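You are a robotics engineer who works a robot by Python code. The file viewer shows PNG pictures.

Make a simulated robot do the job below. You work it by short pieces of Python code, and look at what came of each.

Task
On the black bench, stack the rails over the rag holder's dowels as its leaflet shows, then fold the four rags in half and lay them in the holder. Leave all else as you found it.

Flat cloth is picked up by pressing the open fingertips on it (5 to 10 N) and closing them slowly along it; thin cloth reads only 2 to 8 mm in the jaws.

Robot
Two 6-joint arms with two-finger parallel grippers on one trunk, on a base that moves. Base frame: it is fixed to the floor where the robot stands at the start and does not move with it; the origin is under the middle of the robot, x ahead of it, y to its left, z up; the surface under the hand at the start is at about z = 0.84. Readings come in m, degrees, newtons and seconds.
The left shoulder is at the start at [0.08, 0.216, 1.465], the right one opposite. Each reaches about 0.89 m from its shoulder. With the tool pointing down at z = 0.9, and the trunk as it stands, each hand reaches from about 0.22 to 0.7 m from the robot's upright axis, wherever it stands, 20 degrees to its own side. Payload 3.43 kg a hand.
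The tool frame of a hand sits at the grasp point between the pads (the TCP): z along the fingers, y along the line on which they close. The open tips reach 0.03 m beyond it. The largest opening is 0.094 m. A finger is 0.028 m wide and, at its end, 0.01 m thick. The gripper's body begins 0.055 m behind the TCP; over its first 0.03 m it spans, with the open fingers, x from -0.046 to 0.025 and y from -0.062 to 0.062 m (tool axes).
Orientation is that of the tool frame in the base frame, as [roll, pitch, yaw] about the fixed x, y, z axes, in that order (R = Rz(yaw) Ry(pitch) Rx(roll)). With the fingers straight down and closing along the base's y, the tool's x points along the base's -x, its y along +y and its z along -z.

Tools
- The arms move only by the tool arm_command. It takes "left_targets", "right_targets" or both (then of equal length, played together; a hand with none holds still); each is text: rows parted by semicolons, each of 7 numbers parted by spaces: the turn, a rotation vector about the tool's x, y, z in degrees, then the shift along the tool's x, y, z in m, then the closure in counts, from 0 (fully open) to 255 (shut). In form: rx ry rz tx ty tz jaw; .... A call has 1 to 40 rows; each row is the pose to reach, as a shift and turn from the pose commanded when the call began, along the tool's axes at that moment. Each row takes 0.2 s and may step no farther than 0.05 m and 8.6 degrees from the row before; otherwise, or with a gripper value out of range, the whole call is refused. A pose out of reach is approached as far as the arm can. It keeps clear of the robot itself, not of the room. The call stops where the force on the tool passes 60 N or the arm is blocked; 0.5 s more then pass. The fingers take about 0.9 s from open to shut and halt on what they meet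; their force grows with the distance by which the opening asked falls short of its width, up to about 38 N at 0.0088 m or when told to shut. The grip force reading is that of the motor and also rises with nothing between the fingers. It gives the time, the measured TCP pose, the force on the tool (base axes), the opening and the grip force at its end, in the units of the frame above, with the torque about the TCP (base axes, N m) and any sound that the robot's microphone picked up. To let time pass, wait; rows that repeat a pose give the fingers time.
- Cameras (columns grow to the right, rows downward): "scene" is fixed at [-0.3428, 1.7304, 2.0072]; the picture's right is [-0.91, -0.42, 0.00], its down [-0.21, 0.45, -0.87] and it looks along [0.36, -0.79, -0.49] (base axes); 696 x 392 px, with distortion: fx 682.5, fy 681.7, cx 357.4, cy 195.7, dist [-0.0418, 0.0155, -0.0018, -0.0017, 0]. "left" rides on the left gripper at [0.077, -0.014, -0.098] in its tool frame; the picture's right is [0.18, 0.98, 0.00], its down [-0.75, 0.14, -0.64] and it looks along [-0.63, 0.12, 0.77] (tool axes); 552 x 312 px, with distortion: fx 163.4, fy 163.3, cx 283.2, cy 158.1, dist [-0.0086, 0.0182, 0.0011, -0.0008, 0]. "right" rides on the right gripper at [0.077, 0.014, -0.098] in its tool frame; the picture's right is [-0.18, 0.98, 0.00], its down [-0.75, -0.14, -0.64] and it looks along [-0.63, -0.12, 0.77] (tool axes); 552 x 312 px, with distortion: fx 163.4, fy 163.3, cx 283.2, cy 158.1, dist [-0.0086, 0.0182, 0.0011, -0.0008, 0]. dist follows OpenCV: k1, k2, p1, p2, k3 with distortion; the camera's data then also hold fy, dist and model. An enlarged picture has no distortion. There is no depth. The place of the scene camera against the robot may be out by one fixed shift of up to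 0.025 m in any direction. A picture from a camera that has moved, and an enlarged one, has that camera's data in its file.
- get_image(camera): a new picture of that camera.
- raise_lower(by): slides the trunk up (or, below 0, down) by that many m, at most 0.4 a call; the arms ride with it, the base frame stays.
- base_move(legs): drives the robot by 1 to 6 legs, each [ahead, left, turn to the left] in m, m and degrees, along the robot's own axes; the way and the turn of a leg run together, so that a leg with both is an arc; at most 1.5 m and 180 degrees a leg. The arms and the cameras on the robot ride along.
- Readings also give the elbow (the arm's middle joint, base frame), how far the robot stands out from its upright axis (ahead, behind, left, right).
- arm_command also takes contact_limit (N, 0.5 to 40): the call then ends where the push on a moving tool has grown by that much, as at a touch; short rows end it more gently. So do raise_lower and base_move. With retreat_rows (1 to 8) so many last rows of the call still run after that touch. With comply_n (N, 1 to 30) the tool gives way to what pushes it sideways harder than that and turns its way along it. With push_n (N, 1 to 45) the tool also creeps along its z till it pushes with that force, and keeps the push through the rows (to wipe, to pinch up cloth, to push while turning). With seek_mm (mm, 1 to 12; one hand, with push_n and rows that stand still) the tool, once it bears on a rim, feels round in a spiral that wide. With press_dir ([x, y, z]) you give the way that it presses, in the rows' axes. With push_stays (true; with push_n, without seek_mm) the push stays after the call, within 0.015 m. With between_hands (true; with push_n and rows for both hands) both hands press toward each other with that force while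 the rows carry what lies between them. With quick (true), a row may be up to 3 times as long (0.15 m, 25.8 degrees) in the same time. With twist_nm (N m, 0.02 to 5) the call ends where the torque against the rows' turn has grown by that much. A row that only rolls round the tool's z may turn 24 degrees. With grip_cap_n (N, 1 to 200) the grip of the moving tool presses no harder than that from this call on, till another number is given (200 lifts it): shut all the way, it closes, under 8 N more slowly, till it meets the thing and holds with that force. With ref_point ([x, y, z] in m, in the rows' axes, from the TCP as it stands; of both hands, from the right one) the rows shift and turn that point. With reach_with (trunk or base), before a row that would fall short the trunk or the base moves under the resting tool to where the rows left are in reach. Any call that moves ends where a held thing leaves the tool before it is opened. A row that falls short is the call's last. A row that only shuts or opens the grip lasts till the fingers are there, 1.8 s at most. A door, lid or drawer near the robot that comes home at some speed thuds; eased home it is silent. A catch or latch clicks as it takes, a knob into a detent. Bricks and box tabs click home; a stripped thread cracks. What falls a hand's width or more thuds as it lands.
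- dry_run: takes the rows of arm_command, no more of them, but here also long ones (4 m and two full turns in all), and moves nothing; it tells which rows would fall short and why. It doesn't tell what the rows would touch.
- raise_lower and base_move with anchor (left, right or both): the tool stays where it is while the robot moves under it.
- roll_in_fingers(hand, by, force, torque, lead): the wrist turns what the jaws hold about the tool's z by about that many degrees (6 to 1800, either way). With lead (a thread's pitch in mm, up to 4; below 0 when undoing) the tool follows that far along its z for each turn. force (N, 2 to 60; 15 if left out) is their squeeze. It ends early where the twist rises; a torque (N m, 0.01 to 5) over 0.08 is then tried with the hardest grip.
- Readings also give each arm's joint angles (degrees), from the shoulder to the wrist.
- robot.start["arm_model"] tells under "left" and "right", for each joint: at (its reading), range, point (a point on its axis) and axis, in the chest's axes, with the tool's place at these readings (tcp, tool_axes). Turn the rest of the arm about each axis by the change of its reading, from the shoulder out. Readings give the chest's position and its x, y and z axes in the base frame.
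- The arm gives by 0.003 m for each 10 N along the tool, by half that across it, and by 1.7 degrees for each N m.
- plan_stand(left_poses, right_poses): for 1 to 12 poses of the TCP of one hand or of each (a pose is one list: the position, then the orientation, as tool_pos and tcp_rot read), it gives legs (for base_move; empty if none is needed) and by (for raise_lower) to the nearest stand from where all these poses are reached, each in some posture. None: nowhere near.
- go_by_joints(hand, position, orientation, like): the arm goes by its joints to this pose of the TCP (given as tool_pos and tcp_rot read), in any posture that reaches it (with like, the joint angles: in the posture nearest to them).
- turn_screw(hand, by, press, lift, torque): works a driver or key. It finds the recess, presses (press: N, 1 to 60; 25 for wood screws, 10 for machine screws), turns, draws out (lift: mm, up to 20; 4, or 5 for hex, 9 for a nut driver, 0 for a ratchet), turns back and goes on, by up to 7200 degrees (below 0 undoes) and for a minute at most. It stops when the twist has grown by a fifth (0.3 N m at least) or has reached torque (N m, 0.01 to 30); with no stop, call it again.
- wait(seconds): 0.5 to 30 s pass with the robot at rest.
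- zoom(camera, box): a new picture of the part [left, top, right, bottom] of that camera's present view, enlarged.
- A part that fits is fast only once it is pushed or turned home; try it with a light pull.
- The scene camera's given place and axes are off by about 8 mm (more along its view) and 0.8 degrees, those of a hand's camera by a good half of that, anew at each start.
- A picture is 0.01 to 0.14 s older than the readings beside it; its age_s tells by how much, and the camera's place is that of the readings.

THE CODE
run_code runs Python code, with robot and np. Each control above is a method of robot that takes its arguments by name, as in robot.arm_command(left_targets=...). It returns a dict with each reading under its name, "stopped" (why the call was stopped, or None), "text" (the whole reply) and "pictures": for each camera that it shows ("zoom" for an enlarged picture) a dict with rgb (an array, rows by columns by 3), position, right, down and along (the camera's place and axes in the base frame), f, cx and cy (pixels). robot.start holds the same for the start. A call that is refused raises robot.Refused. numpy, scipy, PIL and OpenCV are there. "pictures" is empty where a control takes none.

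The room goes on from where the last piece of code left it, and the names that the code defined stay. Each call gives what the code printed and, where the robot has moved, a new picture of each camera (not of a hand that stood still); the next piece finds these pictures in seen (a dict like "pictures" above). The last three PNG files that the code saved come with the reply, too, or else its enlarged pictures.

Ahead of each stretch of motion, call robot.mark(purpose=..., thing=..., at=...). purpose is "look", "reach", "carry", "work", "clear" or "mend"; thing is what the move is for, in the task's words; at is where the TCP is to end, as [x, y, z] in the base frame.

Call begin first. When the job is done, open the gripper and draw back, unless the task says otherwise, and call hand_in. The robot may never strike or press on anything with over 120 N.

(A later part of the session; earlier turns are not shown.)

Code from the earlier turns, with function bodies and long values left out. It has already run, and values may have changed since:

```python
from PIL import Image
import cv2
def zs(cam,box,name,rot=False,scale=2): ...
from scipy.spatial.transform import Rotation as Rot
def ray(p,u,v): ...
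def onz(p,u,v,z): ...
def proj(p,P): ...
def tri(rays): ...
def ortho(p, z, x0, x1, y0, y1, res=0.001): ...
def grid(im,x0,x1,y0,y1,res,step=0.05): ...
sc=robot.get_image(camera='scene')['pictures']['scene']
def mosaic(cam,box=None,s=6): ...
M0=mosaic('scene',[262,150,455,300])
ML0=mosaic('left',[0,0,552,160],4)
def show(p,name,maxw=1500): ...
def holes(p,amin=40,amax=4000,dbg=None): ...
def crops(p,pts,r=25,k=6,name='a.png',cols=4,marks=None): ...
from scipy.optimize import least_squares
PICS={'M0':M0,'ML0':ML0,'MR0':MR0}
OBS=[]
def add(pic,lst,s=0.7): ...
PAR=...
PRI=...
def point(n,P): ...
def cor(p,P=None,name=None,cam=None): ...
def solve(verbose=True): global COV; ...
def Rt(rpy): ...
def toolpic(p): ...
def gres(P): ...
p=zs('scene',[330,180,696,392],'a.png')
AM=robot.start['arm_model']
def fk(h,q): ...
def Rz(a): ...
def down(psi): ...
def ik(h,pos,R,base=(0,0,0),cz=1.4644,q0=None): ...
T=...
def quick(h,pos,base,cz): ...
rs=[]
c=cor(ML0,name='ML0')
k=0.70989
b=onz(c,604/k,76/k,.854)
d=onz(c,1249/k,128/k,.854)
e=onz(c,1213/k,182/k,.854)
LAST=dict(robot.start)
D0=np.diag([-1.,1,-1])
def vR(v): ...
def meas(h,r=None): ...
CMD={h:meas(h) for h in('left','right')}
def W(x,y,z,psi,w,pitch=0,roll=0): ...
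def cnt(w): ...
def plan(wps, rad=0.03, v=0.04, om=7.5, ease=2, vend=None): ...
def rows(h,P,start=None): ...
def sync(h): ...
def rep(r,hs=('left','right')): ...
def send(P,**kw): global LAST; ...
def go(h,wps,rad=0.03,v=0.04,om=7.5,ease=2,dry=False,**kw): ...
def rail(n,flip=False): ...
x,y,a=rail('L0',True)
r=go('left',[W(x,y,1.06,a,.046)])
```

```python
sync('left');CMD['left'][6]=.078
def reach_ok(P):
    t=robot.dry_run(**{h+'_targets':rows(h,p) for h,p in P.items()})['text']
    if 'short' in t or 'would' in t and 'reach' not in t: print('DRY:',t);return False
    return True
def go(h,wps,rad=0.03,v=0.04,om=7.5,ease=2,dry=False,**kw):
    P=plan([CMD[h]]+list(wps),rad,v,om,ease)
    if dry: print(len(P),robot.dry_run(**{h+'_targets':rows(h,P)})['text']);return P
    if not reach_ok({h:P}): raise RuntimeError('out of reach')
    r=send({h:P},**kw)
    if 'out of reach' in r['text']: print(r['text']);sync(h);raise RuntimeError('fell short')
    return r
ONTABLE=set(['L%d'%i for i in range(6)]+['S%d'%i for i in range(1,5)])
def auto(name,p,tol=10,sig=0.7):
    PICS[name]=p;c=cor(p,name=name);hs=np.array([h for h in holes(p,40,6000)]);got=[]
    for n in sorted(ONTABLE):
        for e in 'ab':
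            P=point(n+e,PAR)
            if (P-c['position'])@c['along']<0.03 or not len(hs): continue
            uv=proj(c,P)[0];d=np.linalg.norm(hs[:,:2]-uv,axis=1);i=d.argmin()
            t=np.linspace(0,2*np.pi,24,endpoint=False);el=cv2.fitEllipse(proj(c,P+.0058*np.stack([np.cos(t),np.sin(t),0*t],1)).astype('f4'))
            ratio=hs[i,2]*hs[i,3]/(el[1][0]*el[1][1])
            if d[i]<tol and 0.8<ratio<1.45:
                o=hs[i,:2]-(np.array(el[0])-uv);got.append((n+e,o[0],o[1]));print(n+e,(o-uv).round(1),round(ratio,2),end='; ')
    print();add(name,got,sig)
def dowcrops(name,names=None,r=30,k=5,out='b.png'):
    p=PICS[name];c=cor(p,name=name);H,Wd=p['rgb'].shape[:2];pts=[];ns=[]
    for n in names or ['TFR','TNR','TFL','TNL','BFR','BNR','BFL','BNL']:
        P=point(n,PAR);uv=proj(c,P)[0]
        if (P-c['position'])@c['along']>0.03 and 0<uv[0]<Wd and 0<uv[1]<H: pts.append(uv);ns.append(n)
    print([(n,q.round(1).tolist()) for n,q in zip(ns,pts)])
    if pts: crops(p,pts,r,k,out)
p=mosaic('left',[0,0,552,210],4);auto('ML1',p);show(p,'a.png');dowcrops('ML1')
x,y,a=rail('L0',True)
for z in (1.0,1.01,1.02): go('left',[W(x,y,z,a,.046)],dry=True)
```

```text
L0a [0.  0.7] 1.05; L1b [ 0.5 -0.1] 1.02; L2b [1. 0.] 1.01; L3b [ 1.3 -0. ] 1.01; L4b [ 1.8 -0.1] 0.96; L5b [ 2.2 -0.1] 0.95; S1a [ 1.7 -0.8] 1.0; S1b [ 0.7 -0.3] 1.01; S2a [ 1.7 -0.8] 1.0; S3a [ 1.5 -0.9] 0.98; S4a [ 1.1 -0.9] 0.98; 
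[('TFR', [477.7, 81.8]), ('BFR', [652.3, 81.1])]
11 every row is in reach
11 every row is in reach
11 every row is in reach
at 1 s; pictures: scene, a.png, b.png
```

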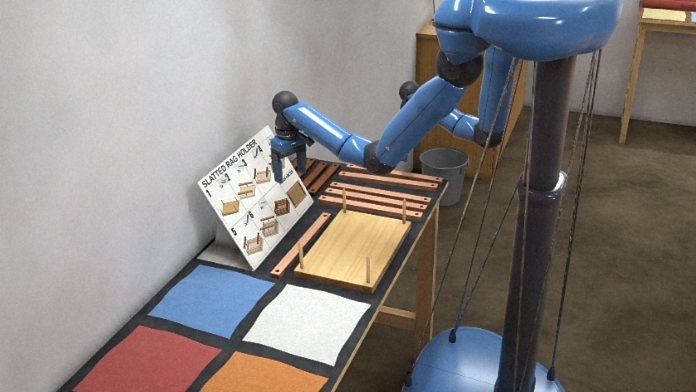

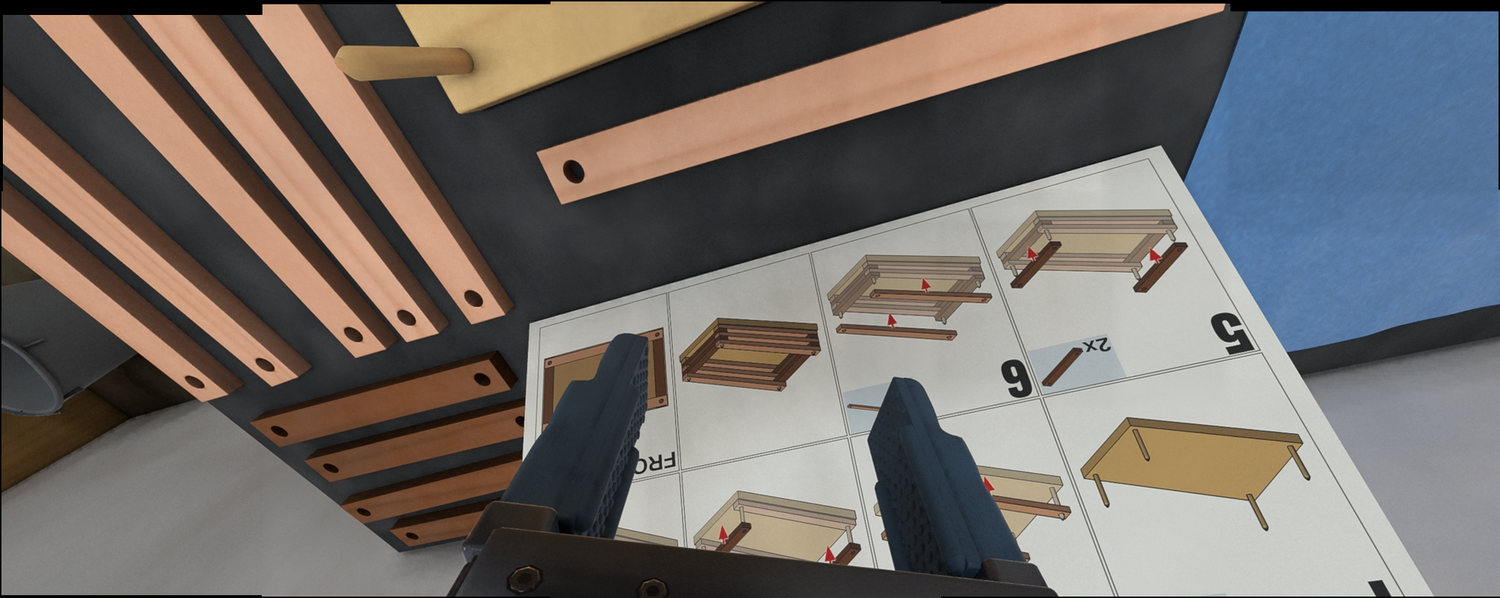

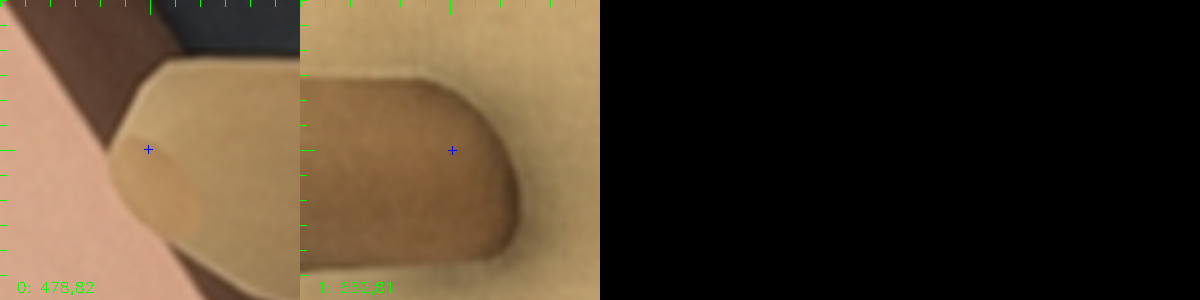

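```python
add('ML1',[('TFR',479.0,89.2)],0.7);add('ML1',[('BFR',652,84.9)],1.2)
solve()
x,y,a=rail('L0',True)
robot.mark(purpose='reach',thing='long rail',at=[x,y,.872])
r=go('left',[W(x,y,1.015,a,.046)])
p=mosaic('left',[0,0,552,225],4);auto('ML2',p);show(p,'a.png');dowcrops('ML2')
```

```text
M0 rms 0.11 []
ML0 rms 0.10 []
MR0 rms 0.28 []
ML1 rms 0.13 []
scene [ 0.0021 -0.0044  0.0155  0.0097  0.0211  0.    ] +- [0.0005 0.002  0.0013 0.0043 0.0016 0.0047]
left [-0.0076 -0.0027  0.0054 -0.0002 -0.004  -0.007 ] +- [0.0021 0.0017 0.0016 0.0003 0.0005 0.0015]
right [-0.0015  0.0006 -0.0016 -0.0019 -0.0039  0.0101] +- [0.0026 0.0019 0.0014 0.0003 0.0005 0.0014]
dim [0.3256 0.1998 0.8546 0.8637 0.9518] +- [0.0007 0.0005 0.0015 0.0016 0.0015]
H [0.37   0.2023 0.0653] +- [0.001  0.0008 0.0023]
L0 [0.5302 0.2369 1.6104] +- [0.001  0.0005 0.0023]
L1 [ 0.4308 -0.039   0.0646] +- [0.001  0.0007 0.0029]
L2 [ 0.4337 -0.092   0.053 ] +- [0.0011 0.0008 0.0029]
L3 [ 0.4374 -0.1407  0.0647] +- [0.0011 0.0009 0.003 ]
L4 [ 0.4463 -0.2343  0.1185] +- [0.0013 0.001  0.0032]
L5 [ 0.4473 -0.2931  0.0638] +- [0.0014 0.0011 0.0032]
S1 [ 0.6586 -0.1605  1.6296] +- [0.0013 0.0007 0.0025]
S2 [ 0.7033 -0.1514  1.6356] +- [0.0013 0.0007 0.003 ]
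S3 [ 0.7613 -0.1664  1.6287] +- [0.0016 0.0009 0.0002]
S4 [ 0.8045 -0.1447  1.62  ] +- [0.0034 0.001  0.03  ]
grip [ 0.0135  0.0473  0.0298  0.0238  0.039   0.0214 -0.0632] +- [0.0002 0.0004 0.0006 0.0007 0.0006 0.0003 0.0011]
t 4.2 stopped None chest [0.0002 0.     1.4644] {}
left [  0.5299   0.2372   1.0148 -87.7     -0.1     -0.       0.0459] err mm [-0.3  0.3 -0.2] deg [ 0.03 -0.1  -0.  ] F [-0.6, -0.9, 0.1] T [0.27, -0.2, 0.03] grip 0.2 q [2.8, 17.4, 0.0, 95.7, 0.1, -113.0, -90.5]
L0a [-1.2  0.8] 0.98; L1a [-1.   1.3] 0.96; L2a [-0.8  1.3] 0.93; L3a [-0.8  1.1] 0.9; 
[('TFR', [879.5, 837.0]), ('TNR', [394.1, 796.7]), ('BFR', [916.0, 695.7]), ('BNR', [528.0, 654.9])]
at 4 s; pictures: scene, left, a.png, b.png
```

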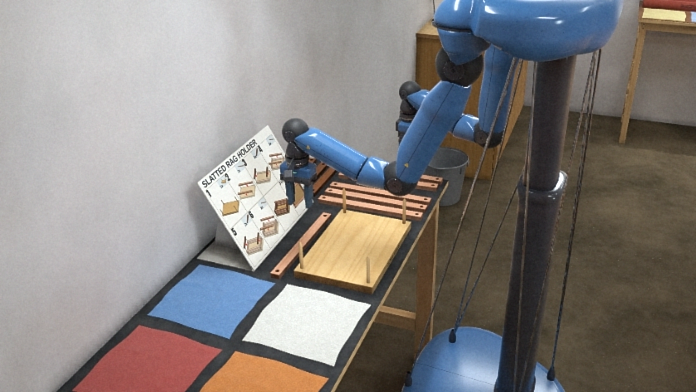

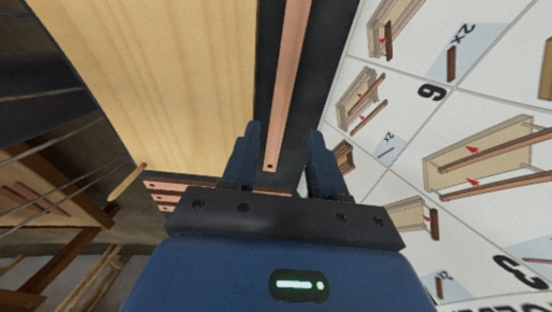

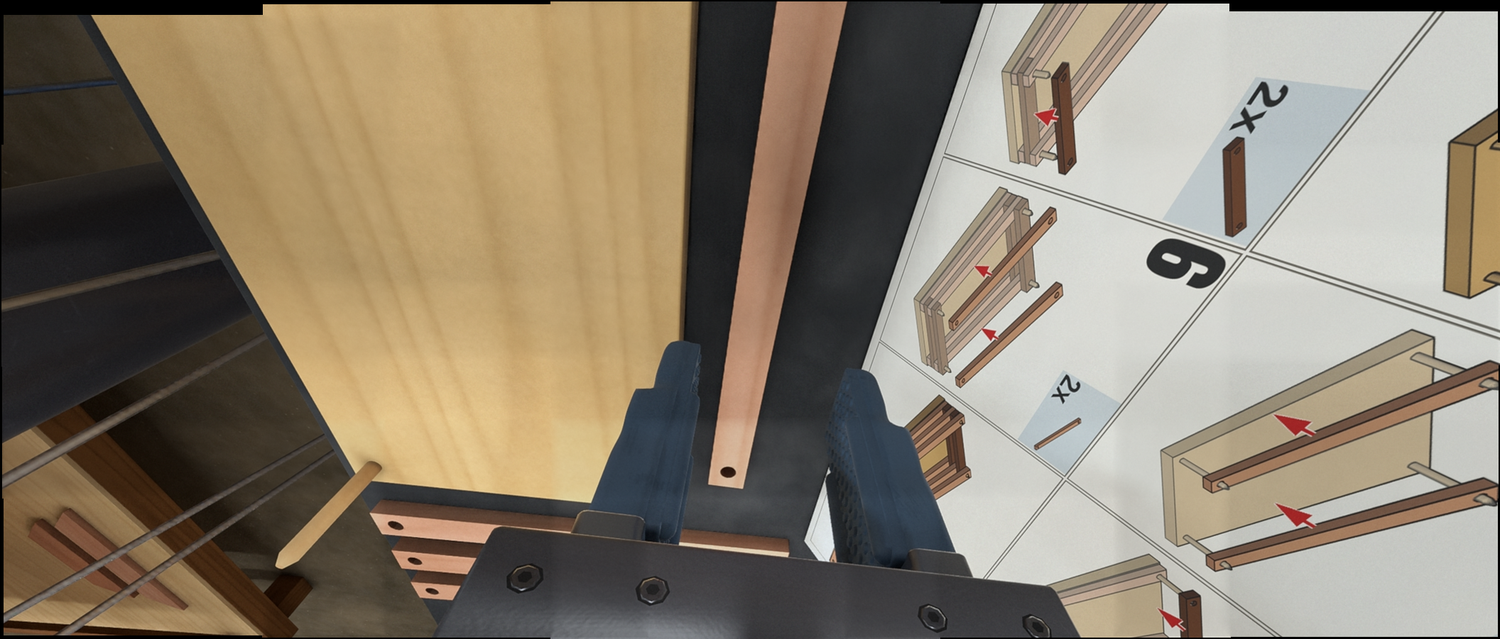

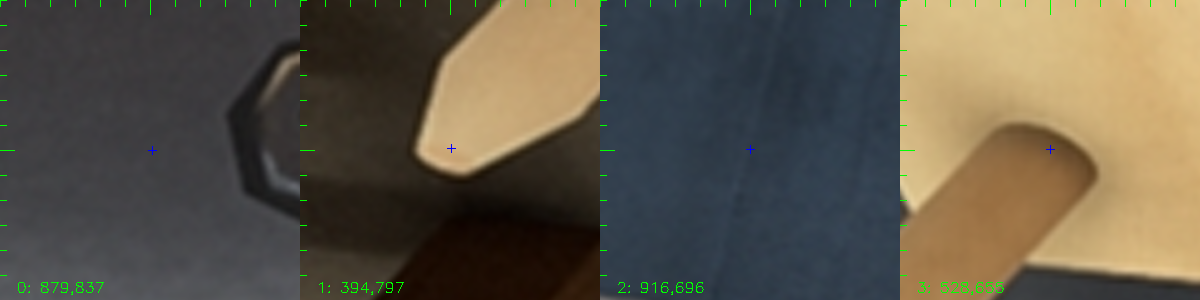

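```python
add('ML2',[('TNR',392.2,799.2)],0.8);add('ML2',[('BNR',527.9,655.8)],1.0)
solve()
c=cor(M0);A=onz(c,105,751,PAR['dim'][2]);print(tri([ray(c,106.5,777.5),(A,np.array([0,0,1.]))]),A)
A=onz(c,664,828,PAR['dim'][3]);print(tri([ray(c,664,867.5),(A,np.array([0,0,1.]))]),A)
for uv in ((664,828),(195,726),(481,355),(897,432)): print(onz(c,*uv,PAR['dim'][3]))
```

```text
M0 rms 0.12 []
ML0 rms 0.10 []
MR0 rms 0.30 []
ML1 rms 0.14 []
ML2 rms 0.39 []
scene [ 0.0019 -0.0046  0.0152  0.0104  0.0204 -0.    ] +- [0.0005 0.0019 0.0012 0.0041 0.0014 0.0044]
left [-0.0073 -0.0025  0.0054 -0.0003 -0.0039 -0.0075] +- [0.0016 0.0017 0.0016 0.0003 0.0005 0.0012]
right [-0.0015  0.0006 -0.0016 -0.0019 -0.0039  0.0096] +- [0.0024 0.0019 0.0014 0.0003 0.0005 0.0011]
dim [0.3255 0.1998 0.8551 0.8643 0.9524] +- [0.0007 0.0004 0.0012 0.0012 0.0011]
H [0.3697 0.2022 0.0656] +- [0.0007 0.0006 0.0022]
L0 [0.5298 0.2369 1.6106] +- [0.0006 0.0005 0.0023]
L1 [ 0.4305 -0.0391  0.0651] +- [0.0008 0.0007 0.0026]
L2 [ 0.4334 -0.0921  0.0536] +- [0.0009 0.0008 0.0027]
L3 [ 0.4371 -0.1408  0.0652] +- [0.0009 0.0008 0.0027]
L4 [ 0.446  -0.2344  0.1192] +- [0.0011 0.0009 0.003 ]
L5 [ 0.4471 -0.2931  0.0644] +- [0.0012 0.001  0.003 ]
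S1 [ 0.6582 -0.1604  1.6298] +- [0.001  0.0007 0.0024]
S2 [ 0.7029 -0.1513  1.6359] +- [0.0011 0.0007 0.0029]
S3 [ 0.7794 -0.1669  1.444 ] +- [0.0013 0.0008 0.0001]
S4 [ 0.8041 -0.1445  1.62  ] +- [0.0033 0.0009 0.03  ]
grip [ 0.0136  0.0474  0.0298  0.0238  0.0391  0.0215 -0.0634] +- [0.0001 0.0003 0.0006 0.0006 0.0005 0.0003 0.0009]
(array([0.509 , 0.4148, 0.8398]), [np.float64(0.00019699561489739607), np.float64(0.00019699561489722368)]) [0.5088 0.4147 0.8551]
(array([0.2401, 0.3761, 0.842 ]), [np.float64(5.477516601770368e-05), np.float64(5.477516601764682e-05)]) [0.24   0.3761 0.8643]
[0.24   0.3761 0.8643]
[0.473  0.3914 0.8643]
[0.4978 0.0308 0.8643]
[0.2635 0.0169 0.8643]
at 4 s; pictures: none, as the robot has not moved
```

```python
PAR['S3']=np.array([.7613,-.1664,1.6287]);PRI['S3']=(PAR['S3'].copy(),np.array([.1,.1,.03]))
ZG=.873
def withjaw(P,w,n=1):
    q=P[-1].copy();q[6]=w;return np.vstack([P]+[q]*n)
x,y,a=rail('L0',True)
P=withjaw(plan([CMD['left'],W(x,y,ZG,a,.046)],v=.035,ease=3),0)
assert reach_ok({'left':P})
r=send({'left':P})
p=mosaic('left',[200,0,380,215],4);show(p,'a.png')
```

```text
t 7.6 stopped None chest [0.0002 0.     1.4644] {}
left [  0.5306   0.2365   0.8731 -87.7     -0.1     -0.       0.0269] err mm [ 0.8 -0.4  0.1] deg [ 0.02 -0.1  -0.  ] F [-2.0, 0.9, 0.7] T [0.04, -0.41, 0.09] grip 38.1 q [2.7, 15.9, 0.0, 72.2, 0.1, -88.0, -90.3]
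at 8 s; pictures: scene, left, a.png
```

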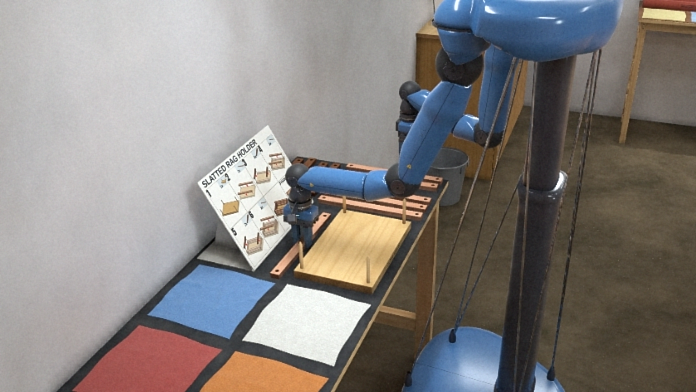

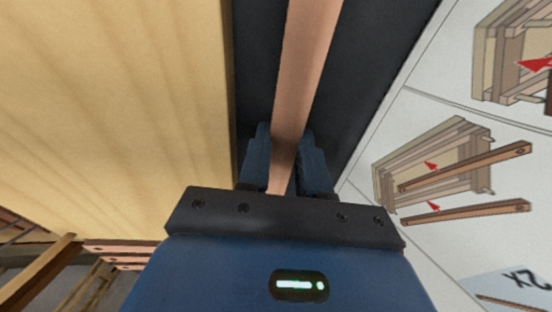

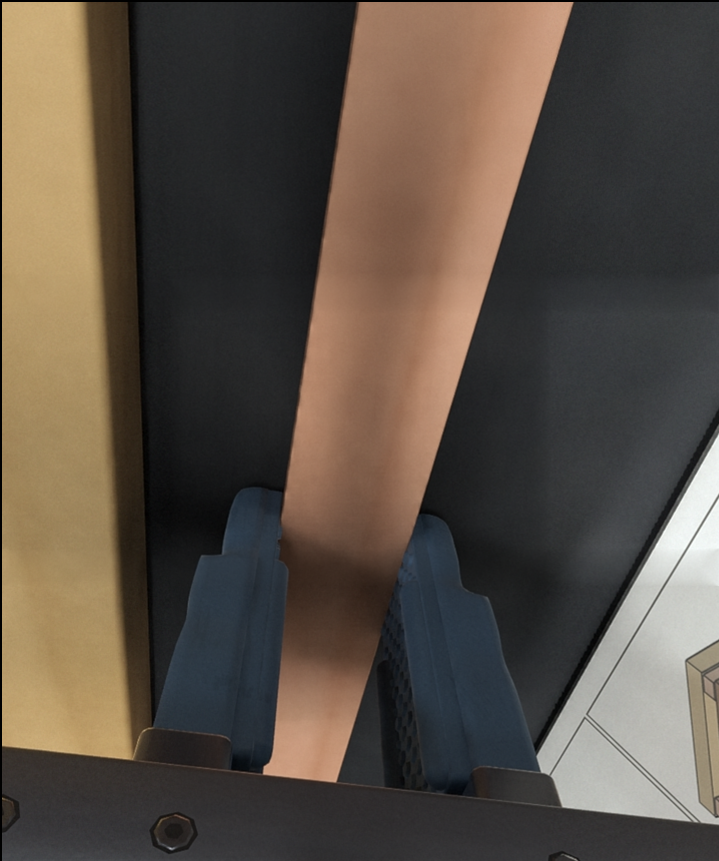

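```python
def side(s):
    a,b={'F':('TFR','TFL'),'N':('TNR','TNL'),'L':('TNL','TFL'),'R':('TNR','TFR')}[s]
    A,B=point(a+HS,PAR),point(b+HS,PAR);return (A+B)/2,np.degrees(np.arctan2(*(B-A)[1::-1])),A,B
HS=''
def szoom(P,s=6):
    c=cor(dict(sc,cam='scene'));u,v=proj(c,P)[0];w,h=696/s,392/s
    p=robot.zoom(camera='scene',box=[float(u-w/2),float(v-h/2),float(u+w/2),float(v+h/2)])['pictures']['zoom'];p=dict(p,cam='scene');p.pop('dist',None);return p
def seehole(P,tol=14):
    p=szoom(P);c=cor(p);uv=proj(c,P)[0];hs=np.array(holes(p,40,900)+[(-99,-99,0,0,0)]);d=np.linalg.norm(hs[:,:2]-uv,axis=1);i=d.argmin()
    return p,uv,(onz(c,hs[i,0],hs[i,1],P[2]) if d[i]<tol else None)
for e in 'ab':
    P=point('L0'+e,PAR);p,uv,Q=seehole(P);print(e,P,Q)
ONTABLE.discard('L0')
G=meas('left')
C,a,A,B=side('F');print(C,a)
robot.mark(purpose='carry',thing='long rail',at=[C[0],C[1],.897])
r=go('left',[W(x,y,1.002,CMD['left'][3],0),W(C[0],C[1],1.002,a-180,0),W(C[0],C[1],.991,a-180,0)],rad=[.035,.01],v=.035)
def endpics(A,B,name='a.png'):
    ims=[]
    for T_ in (A,B):
        P=np.r_[T_[:2],meas(ACT)[2]-.018];p,uv,Q=seehole(P);c=cor(p)
        print('hole-dowel mm',None if Q is None else ((Q-T_)[:2]*1000).round(1))
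        im=p['rgb'].copy();k=4;u0,v0=int(uv[0])-85,int(uv[1])-60
        im=cv2.resize(im[v0:v0+170,u0:u0+170],None,fx=k,fy=k,interpolation=cv2.INTER_CUBIC)
        for X in (P,T_):
            q=(proj(c,X)[0]-[u0,v0]+.5)*k;cv2.drawMarker(im,(int(q[0]),int(q[1])),(0,255,0),0,9,1)
        ims.append(im)
    Image.fromarray(np.hstack(ims)).save(name)
ACT='left';endpics(A,B)
```

```text
a [0.5363 0.0742 0.8551] [0.5375 0.0742 0.8551]
b [0.5233 0.3995 0.8551] [0.5241 0.3995 0.8551]
[0.4693 0.2087 0.9524] 93.76054032889394
t 9.6 stopped None chest [0.0007 0.0002 1.4644] {}
left [  0.4695   0.209    0.9903 -86.3      0.       0.3      0.0269] err mm [ 0.2  0.3 -0.7] deg [-0.06  0.    0.3 ] F [-0.3, 0.4, 1.3] T [0.0, -0.12, 0.1] grip 38.0 q [-1.0, 6.9, 0.0, 105.5, 0.0, -112.0, -85.3]
hole-dowel mm [0.1 0.4]
hole-dowel mm [0.4 0.4]
at 10 s; pictures: scene, left, a.png
```

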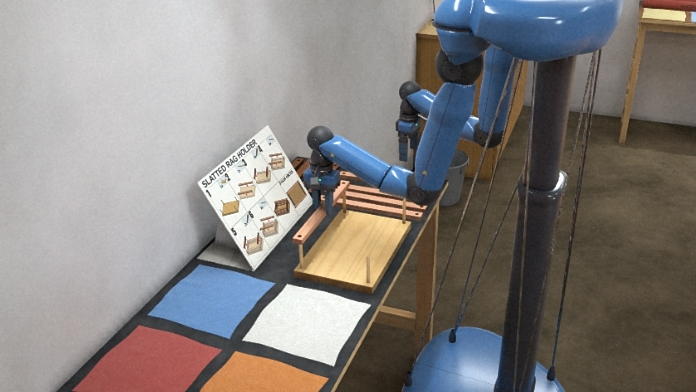

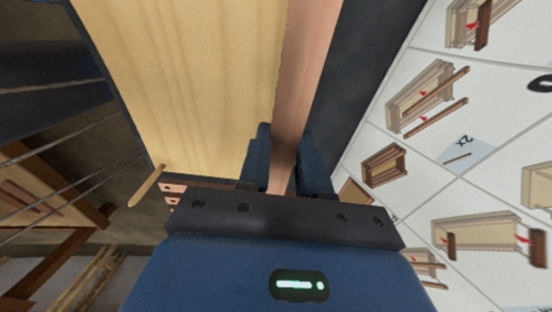

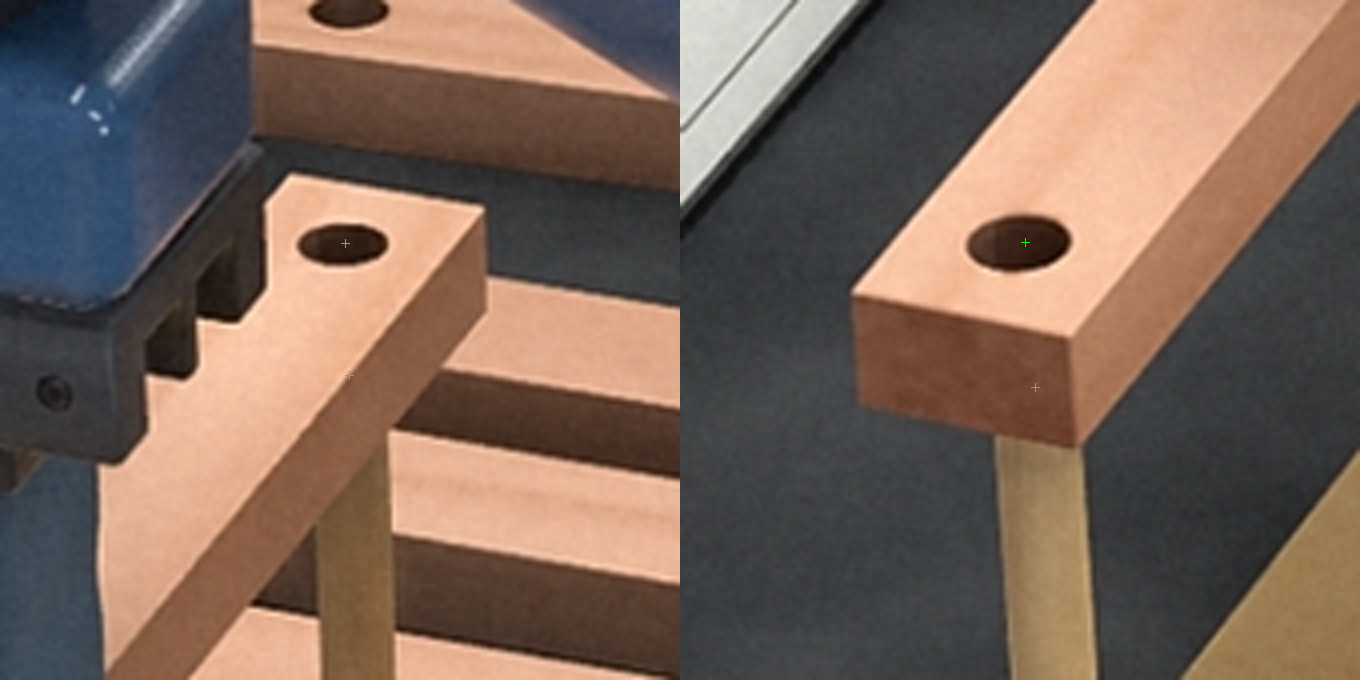

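```python
def lower(h,z,dxy=(0,0),dpsi=0,cl=8):
    c=CMD[h].copy();c[:2]+=dxy;c[3]+=dpsi
    P=[];n=max(2,int(np.ceil((c[2]-z)/.005)))
    for i in range(1,n+1):
        q=c.copy();q[2]=c[2]+(z-c[2])*i/n;P.append(q)
    assert reach_ok({h:P})
    return send({h:np.array(P)},contact_limit=cl)
r=lower('left',.8968,(-.0003,-.0002))
endpics(A,B)
```

```text
t 13.7 stopped None chest [0.     0.     1.4645] {}
left [  0.4695   0.2083   0.8982 -86.3      0.       0.3      0.0269] err mm [ 0.5 -0.2  1.4] deg [-0.06  0.    0.3 ] F [-1.5, -0.6, 4.3] T [0.33, -0.12, 0.18] grip 38.4 q [-1.1, 5.0, 0.0, 91.0, 0.0, -95.7, -85.3]
hole-dowel mm None
hole-dowel mm None
at 14 s; pictures: scene, left, a.png
```

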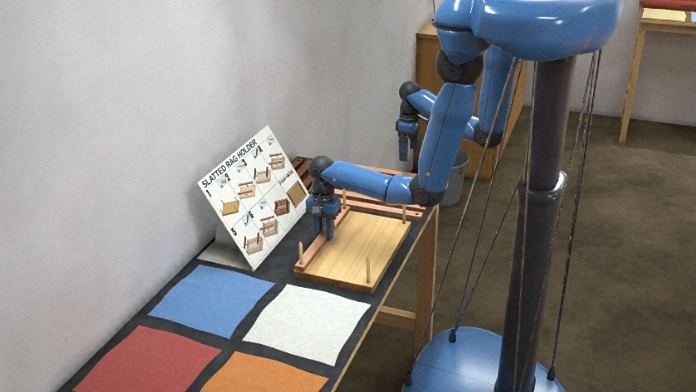

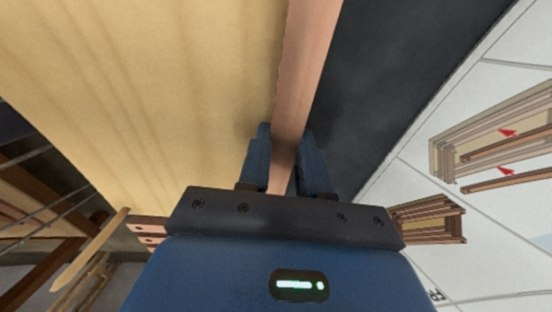

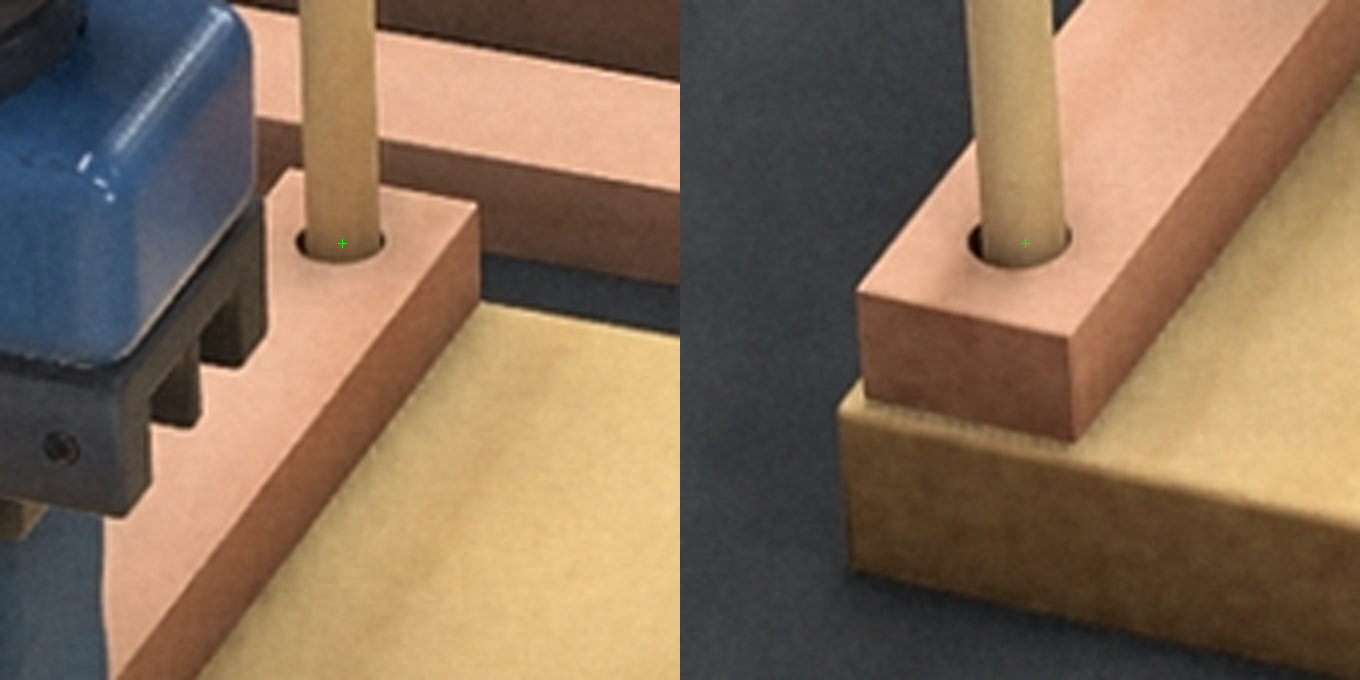

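```python
def run(P,**kw):
    if not reach_ok(P): raise RuntimeError('out of reach')
    r=send(P,**kw)
    if 'out of reach' in r['text']:
        print(r['text'])
        for h in P: sync(h)
        raise RuntimeError('fell short')
    return r
def release(h,wps,w=.044,**kw):
    c=CMD[h].copy();c[6]=w
    return np.vstack([c,plan([c]+list(wps),**kw)])
c=CMD['left']
PL=release('left',[W(c[0],c[1],1.0,c[3],.044),W(.33,.55,1.0,-30,.044)],rad=.04)
x,y,a=rail('L1')
PR=plan([CMD['right'],W(x,y,.99,a,.040)])
print(len(PL),len(PR),reach_ok({'left':PL}),reach_ok({'right':PR}))
robot.mark(purpose='clear',thing='long rail',at=[.33,.55,1.0])
r=run({'left':PL})
robot.mark(purpose='reach',thing='long rail',at=[x,y,ZG])
r=run({'right':PR})
p=mosaic('right',[0,0,552,225],4);auto('MR1',p);show(p,'a.png');dowcrops('MR1',['TFR','TNR','TFL','TNL','BNR','BNL'])
```

```text
15 9 True True
t 18.4 stopped None chest [0.0002 0.0002 1.4644] {}
left [  0.3302   0.5501   0.9993 -29.9     -0.5      0.       0.044 ] err mm [ 0.2  0.1 -0.7] deg [ 0.1 -0.5  0. ] F [1.6, -0.9, -0.2] T [0.25, 0.08, -0.09] grip 0.1 q [53.4, 11.7, 0.0, 100.8, 0.5, -112.4, -83.2]
t 20.9 stopped None chest [0.0001 0.     1.4644] {}
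right [ 0.4303 -0.0393  0.9903  3.5    -0.1     0.      0.0392] err mm [-0.2 -0.2  0.3] deg [-0.23 -0.1   0.  ] F [-0.1, -1.1, 0.5] T [0.01, 0.06, -0.07] grip 0.1 q [-26.7, 7.5, 0.0, 104.7, 0.0, -112.1, 23.2]
L1b [0.8 0.5] 0.89; L2b [0.9 0.6] 0.9; L4b [1.  0.7] 0.93; L5b [0.8 0.7] 0.95; S1a [0.7 0.8] 1.0; S1b [0.6 0.7] 0.95; 
[('TFR', [1436.3, 658.1])]
at 21 s; pictures: scene, right, left, a.png, b.png
```

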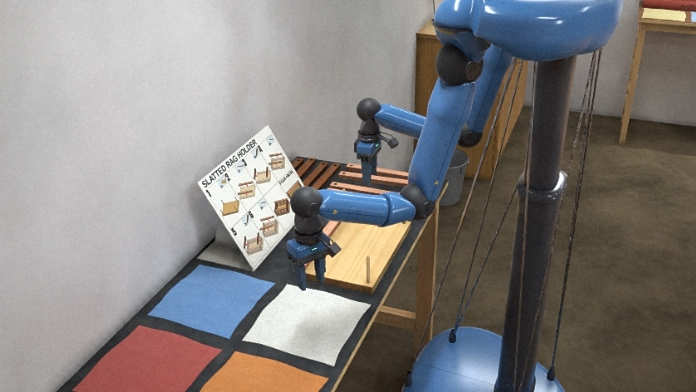

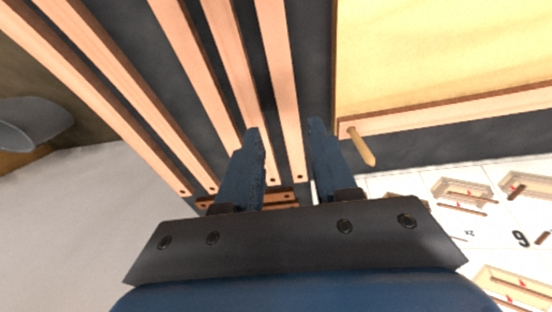

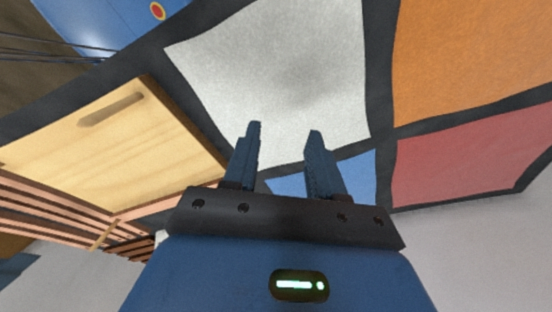

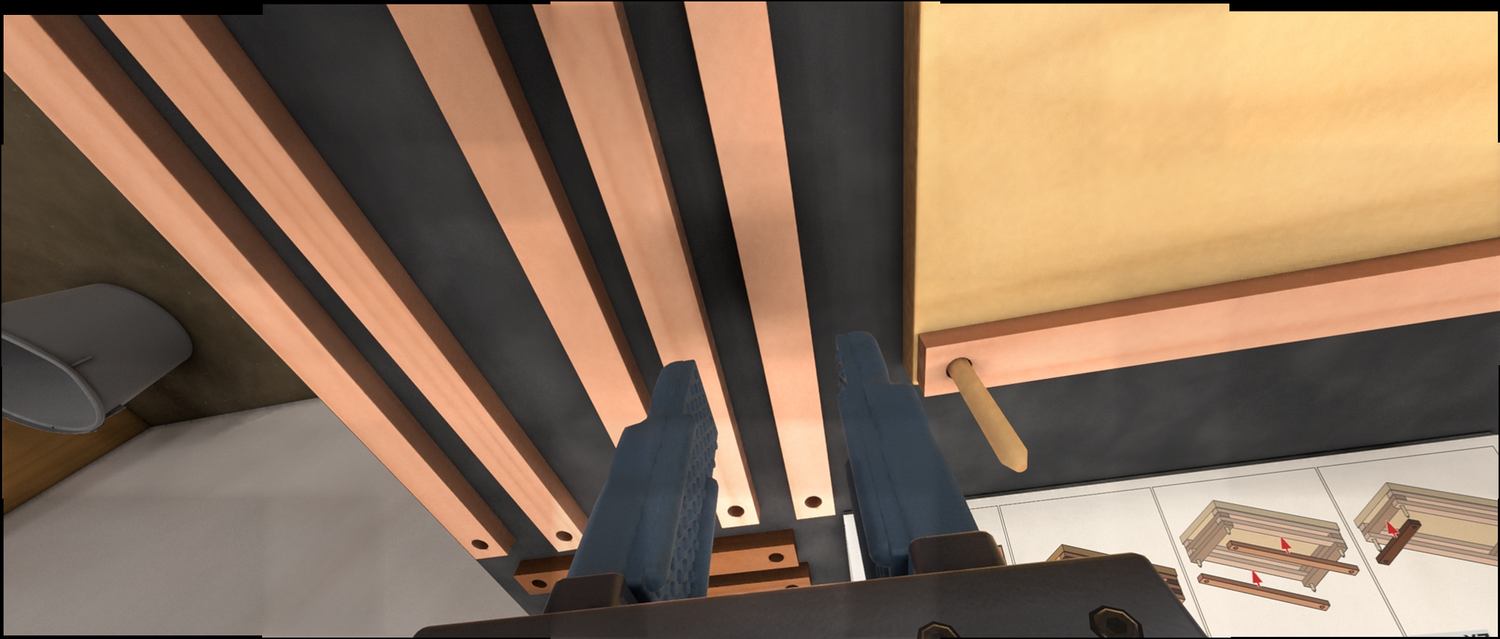

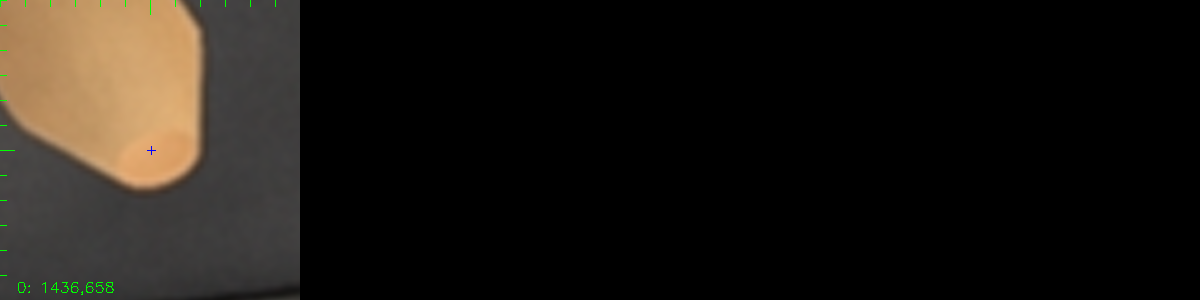

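```python
add('MR1',[('TFR',1437.8,659.8)],0.7)
p=mosaic('left',[0,40,200,270],6);auto('ML3',p);show(p,'a.png');dowcrops('ML3',['TNR','TNL','BNR','BNL','TFR'],r=40,k=4)
```

```text
L1b [ 2.  -0.8] 0.89; L2b [ 2.  -0.8] 0.91; L3b [ 1.7 -0.8] 1.03; S1b [ 1.6 -0.9] 0.93; S2a [ 1.2 -1.1] 1.22; S3a [ 0.6 -1.3] 1.32; S4a [-1.8 -1.3] 0.91; 
[('TNL', [407.1, 518.2]), ('BNR', [54.0, 732.9]), ('BNL', [748.2, 330.8]), ('TFR', [485.5, 1247.9])]
at 21 s; pictures: a.png, b.png
```

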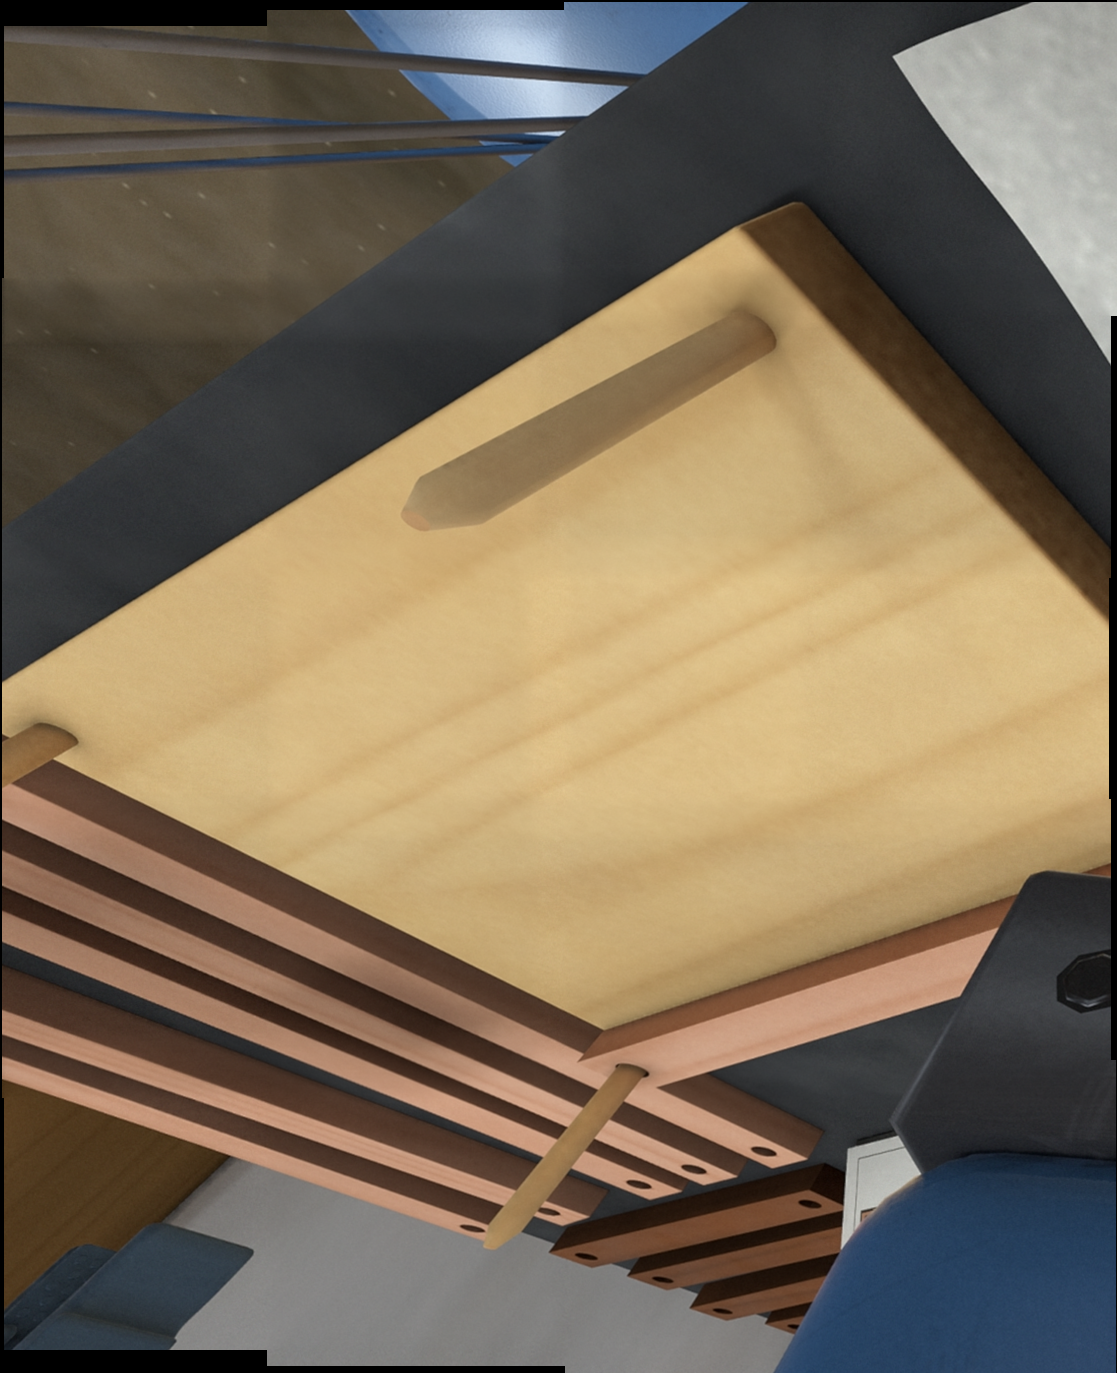

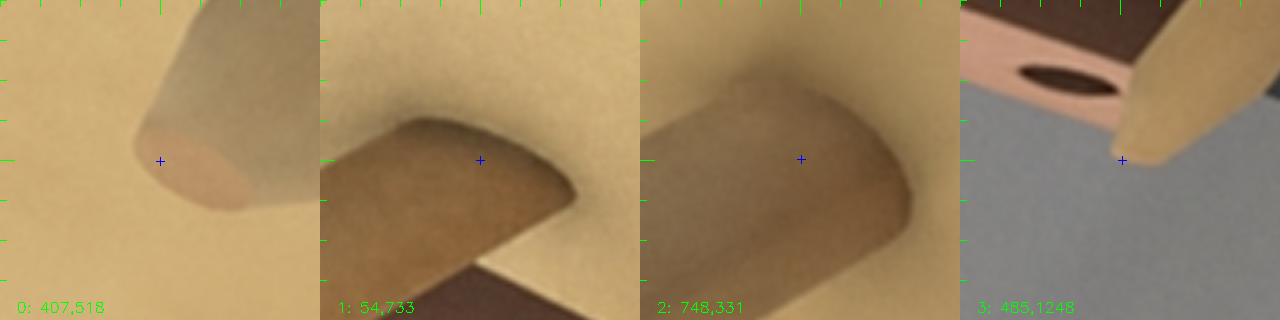

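```python
OBS[:]=[o for o in OBS if not(o[0]=='ML3' and o[1] in('S2a','S3a','S4a'))]
add('ML3',[('TNL',415,520.3),('TFR',489.5,1247.3)],0.9);add('ML3',[('BNR',56.4,733.4),('BNL',752.1,329.9)],1.3)
solve()
def pick(h,n,psi,w=.040,off=0):
    x,y,a=rail(n);c=CMD[h]
    t=W(x,y,ZG,psi,w);t[:2]+=off*np.array([-np.sin(np.radians(psi)),np.cos(np.radians(psi))])
    e=meas(h)-c;t[3]-=((e[3]+180)%360-180)
    m=t.copy();m[2]=min(c[2]-.005,.91)
    r=run({h:withjaw(plan([c,m,t],v=.035,ease=3,rad=.01),0)})
    G=meas(h);u=np.array([np.cos(np.radians(G[3])),np.sin(np.radians(G[3]))])
    GRASP[h]=dict(n=n,along=(np.array([x,y])-G[:2])@u,dz=G[2]-.840)
    print('grasp',GRASP[h]);ONTABLE.discard(n)
    for e in 'ab':
        P=point(n+e,PAR);p,uv,Q=seehole(P);print(e,P,None if Q is None else ((Q-P)*1000).round(1))
GRASP={}
x,y,a=rail('L1');pick('right','L1',a)
```

```text
M0 rms 0.12 []
ML0 rms 0.10 []
MR0 rms 0.26 []
ML1 rms 0.11 []
ML2 rms 0.41 []
MR1 rms 0.11 []
ML3 rms 0.50 []
scene [ 0.002  -0.0038  0.0157  0.0085  0.0205 -0.0012] +- [0.0005 0.0009 0.0007 0.0019 0.0013 0.0028]
left [-0.0086 -0.0025  0.0062 -0.0003 -0.004  -0.0079] +- [0.0011 0.001  0.001  0.0002 0.0004 0.0011]
right [-0.0019  0.0001 -0.0012 -0.0018 -0.0039  0.0093] +- [0.0016 0.0014 0.0011 0.0002 0.0005 0.0011]
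dim [0.3257 0.1999 0.8553 0.8646 0.9527] +- [0.0004 0.0003 0.001  0.001  0.001 ]
H [0.3698 0.2027 0.0647] +- [0.0006 0.0004 0.001 ]
L0 [0.5301 0.2371 1.6097] +- [0.0006 0.0004 0.0012]
L1 [ 0.4305 -0.0388  0.0641] +- [0.0006 0.0005 0.0017]
L2 [ 0.4334 -0.0919  0.0526] +- [0.0007 0.0005 0.0018]
L3 [ 0.4371 -0.1406  0.0642] +- [0.0007 0.0006 0.0019]
L4 [ 0.4459 -0.2342  0.1183] +- [0.0007 0.0006 0.0022]
L5 [ 0.4469 -0.293   0.0634] +- [0.0008 0.0007 0.0022]
S1 [ 0.6583 -0.1605  1.6291] +- [0.0007 0.0006 0.0015]
S2 [ 0.703  -0.1514  1.635 ] +- [0.0007 0.0006 0.0022]
S3 [ 0.761  -0.1665  1.6287] +- [0.0031 0.0007 0.03  ]
S4 [ 0.8043 -0.1449  1.62  ] +- [0.0031 0.0008 0.03  ]
grip [ 0.0136  0.0475  0.0298  0.0238  0.0393  0.0216 -0.0636] +- [0.0001 0.0003 0.0006 0.0006 0.0005 0.0003 0.0009]
t 23.4 stopped None chest [0.0002 0.0001 1.4644] {}
right [ 0.4306 -0.0391  0.8731  4.      0.      0.      0.0269] err mm [ 0.1 -0.3  0.1] deg [0.09 0.   0.  ] F [0.0, 0.7, 1.6] T [-0.17, 0.0, 0.12] grip 37.7 q [-26.7, 5.9, 0.0, 85.4, 0.0, -91.4, 22.7]
grasp {'n': 'L1', 'along': np.float64(-0.00012288976162168477), 'dz': np.float64(0.03310000000000002)}
a [ 0.268  -0.0493  0.8553] None
b [ 0.593  -0.0284  0.8553] None
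at 23 s; pictures: scene, right, 171_zoom.png, 172_zoom.png
```

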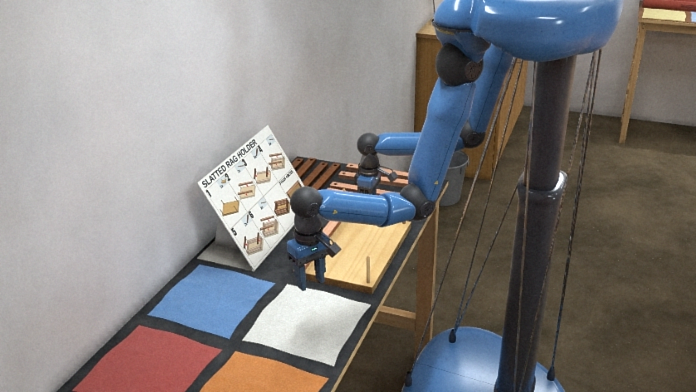

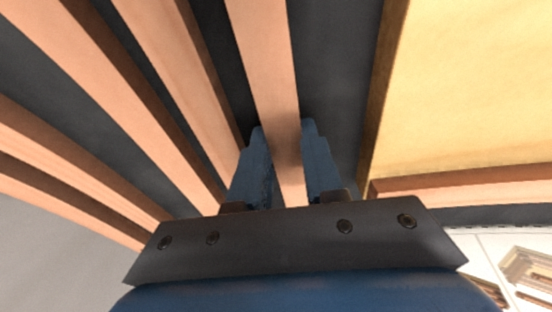

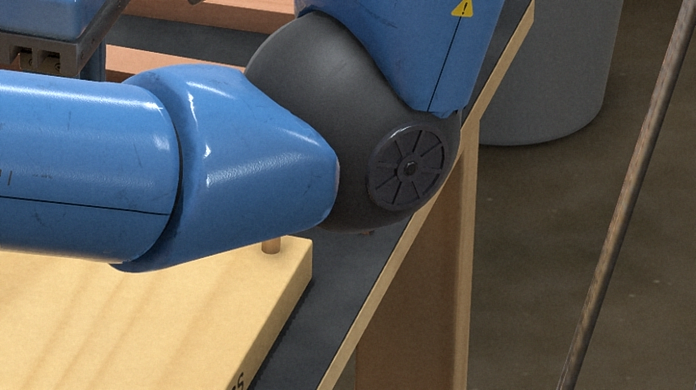

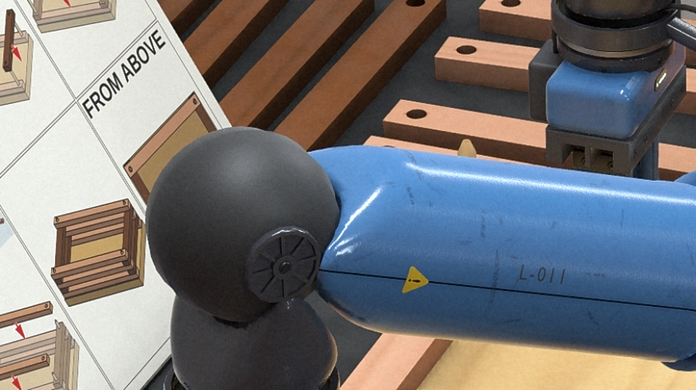

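```python
LAYER={'F':1,'N':0,'L':0,'R':0}
def target(h,s,psi_near,z=None):
    C,a,A,B=side(s);a+=180*np.round((psi_near-a)/180);u=np.array([np.cos(np.radians(a)),np.sin(np.radians(a))])
    xy=C[:2]-GRASP[h]['along']*u
    return W(xy[0],xy[1],z or .991,a,0),A,B
def clearance(h,P):
    # least clearance of held rail to dowels / leaflet along path
    hl=.179 if GRASP[h]['n'][0]=='L' else .116;m=9
    P=np.vstack([CMD[h],P]);Q=np.stack([np.interp(np.arange(0,len(P)-1,.2),np.arange(len(P)),P[:,j]) for j in range(7)],1)
    for q in Q:
        for n in ('TFR','TNR','TFL','TNL'):
            d=Rz(-q[3])@(point(n+HS,PAR)-q[:3]);g=np.array([abs(d[0])-hl-.005,abs(d[1])-.019,-.033-d[2]])
            m=min(m,np.linalg.norm(np.maximum(g,0)))
    return m
ACT='right';t,A,B=target('right','N',94);c=CMD['right']
P=plan([c,W(c[0],c[1],1.002,c[3],0),W(t[0],t[1],1.002,t[3],0),t],rad=[.04,.01],v=.04)
print(len(P),clearance('right',P))
robot.mark(purpose='carry',thing='long rail',at=[t[0],t[1],.898])
r=run({'right':P})
endpics(A,B)
p=mosaic('left',[0,40,200,270],4);show(p,'b.png')
```

```text
17 0.007307122000650229
DRY: right hand would fall short: row 13, 14, 15, 16, 17 (row 13: the arm would meet the robot's body; short by 0.004 m and 1.0 degrees; no clear posture reaches the last pose from here; it does with the base -0.071 m ahead and 0.071 to the left; it does with the tool turned by [20.0, 23.0, 0.0] degrees about the base axes; with reach_with the robot looks for a place from which the rows are in reach)
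Traceback (most recent call last):
  File "code24", line 20, in <module>
    r=run({'right':P})
  File "code21", line 3, in run
    if not reach_ok(P): raise RuntimeError('out of reach')
                        ^^^^^^^^^^^^^^^^^^^^^^^^^^^^^^^^^^
RuntimeError: out of reach
at 23 s; pictures: scene
```

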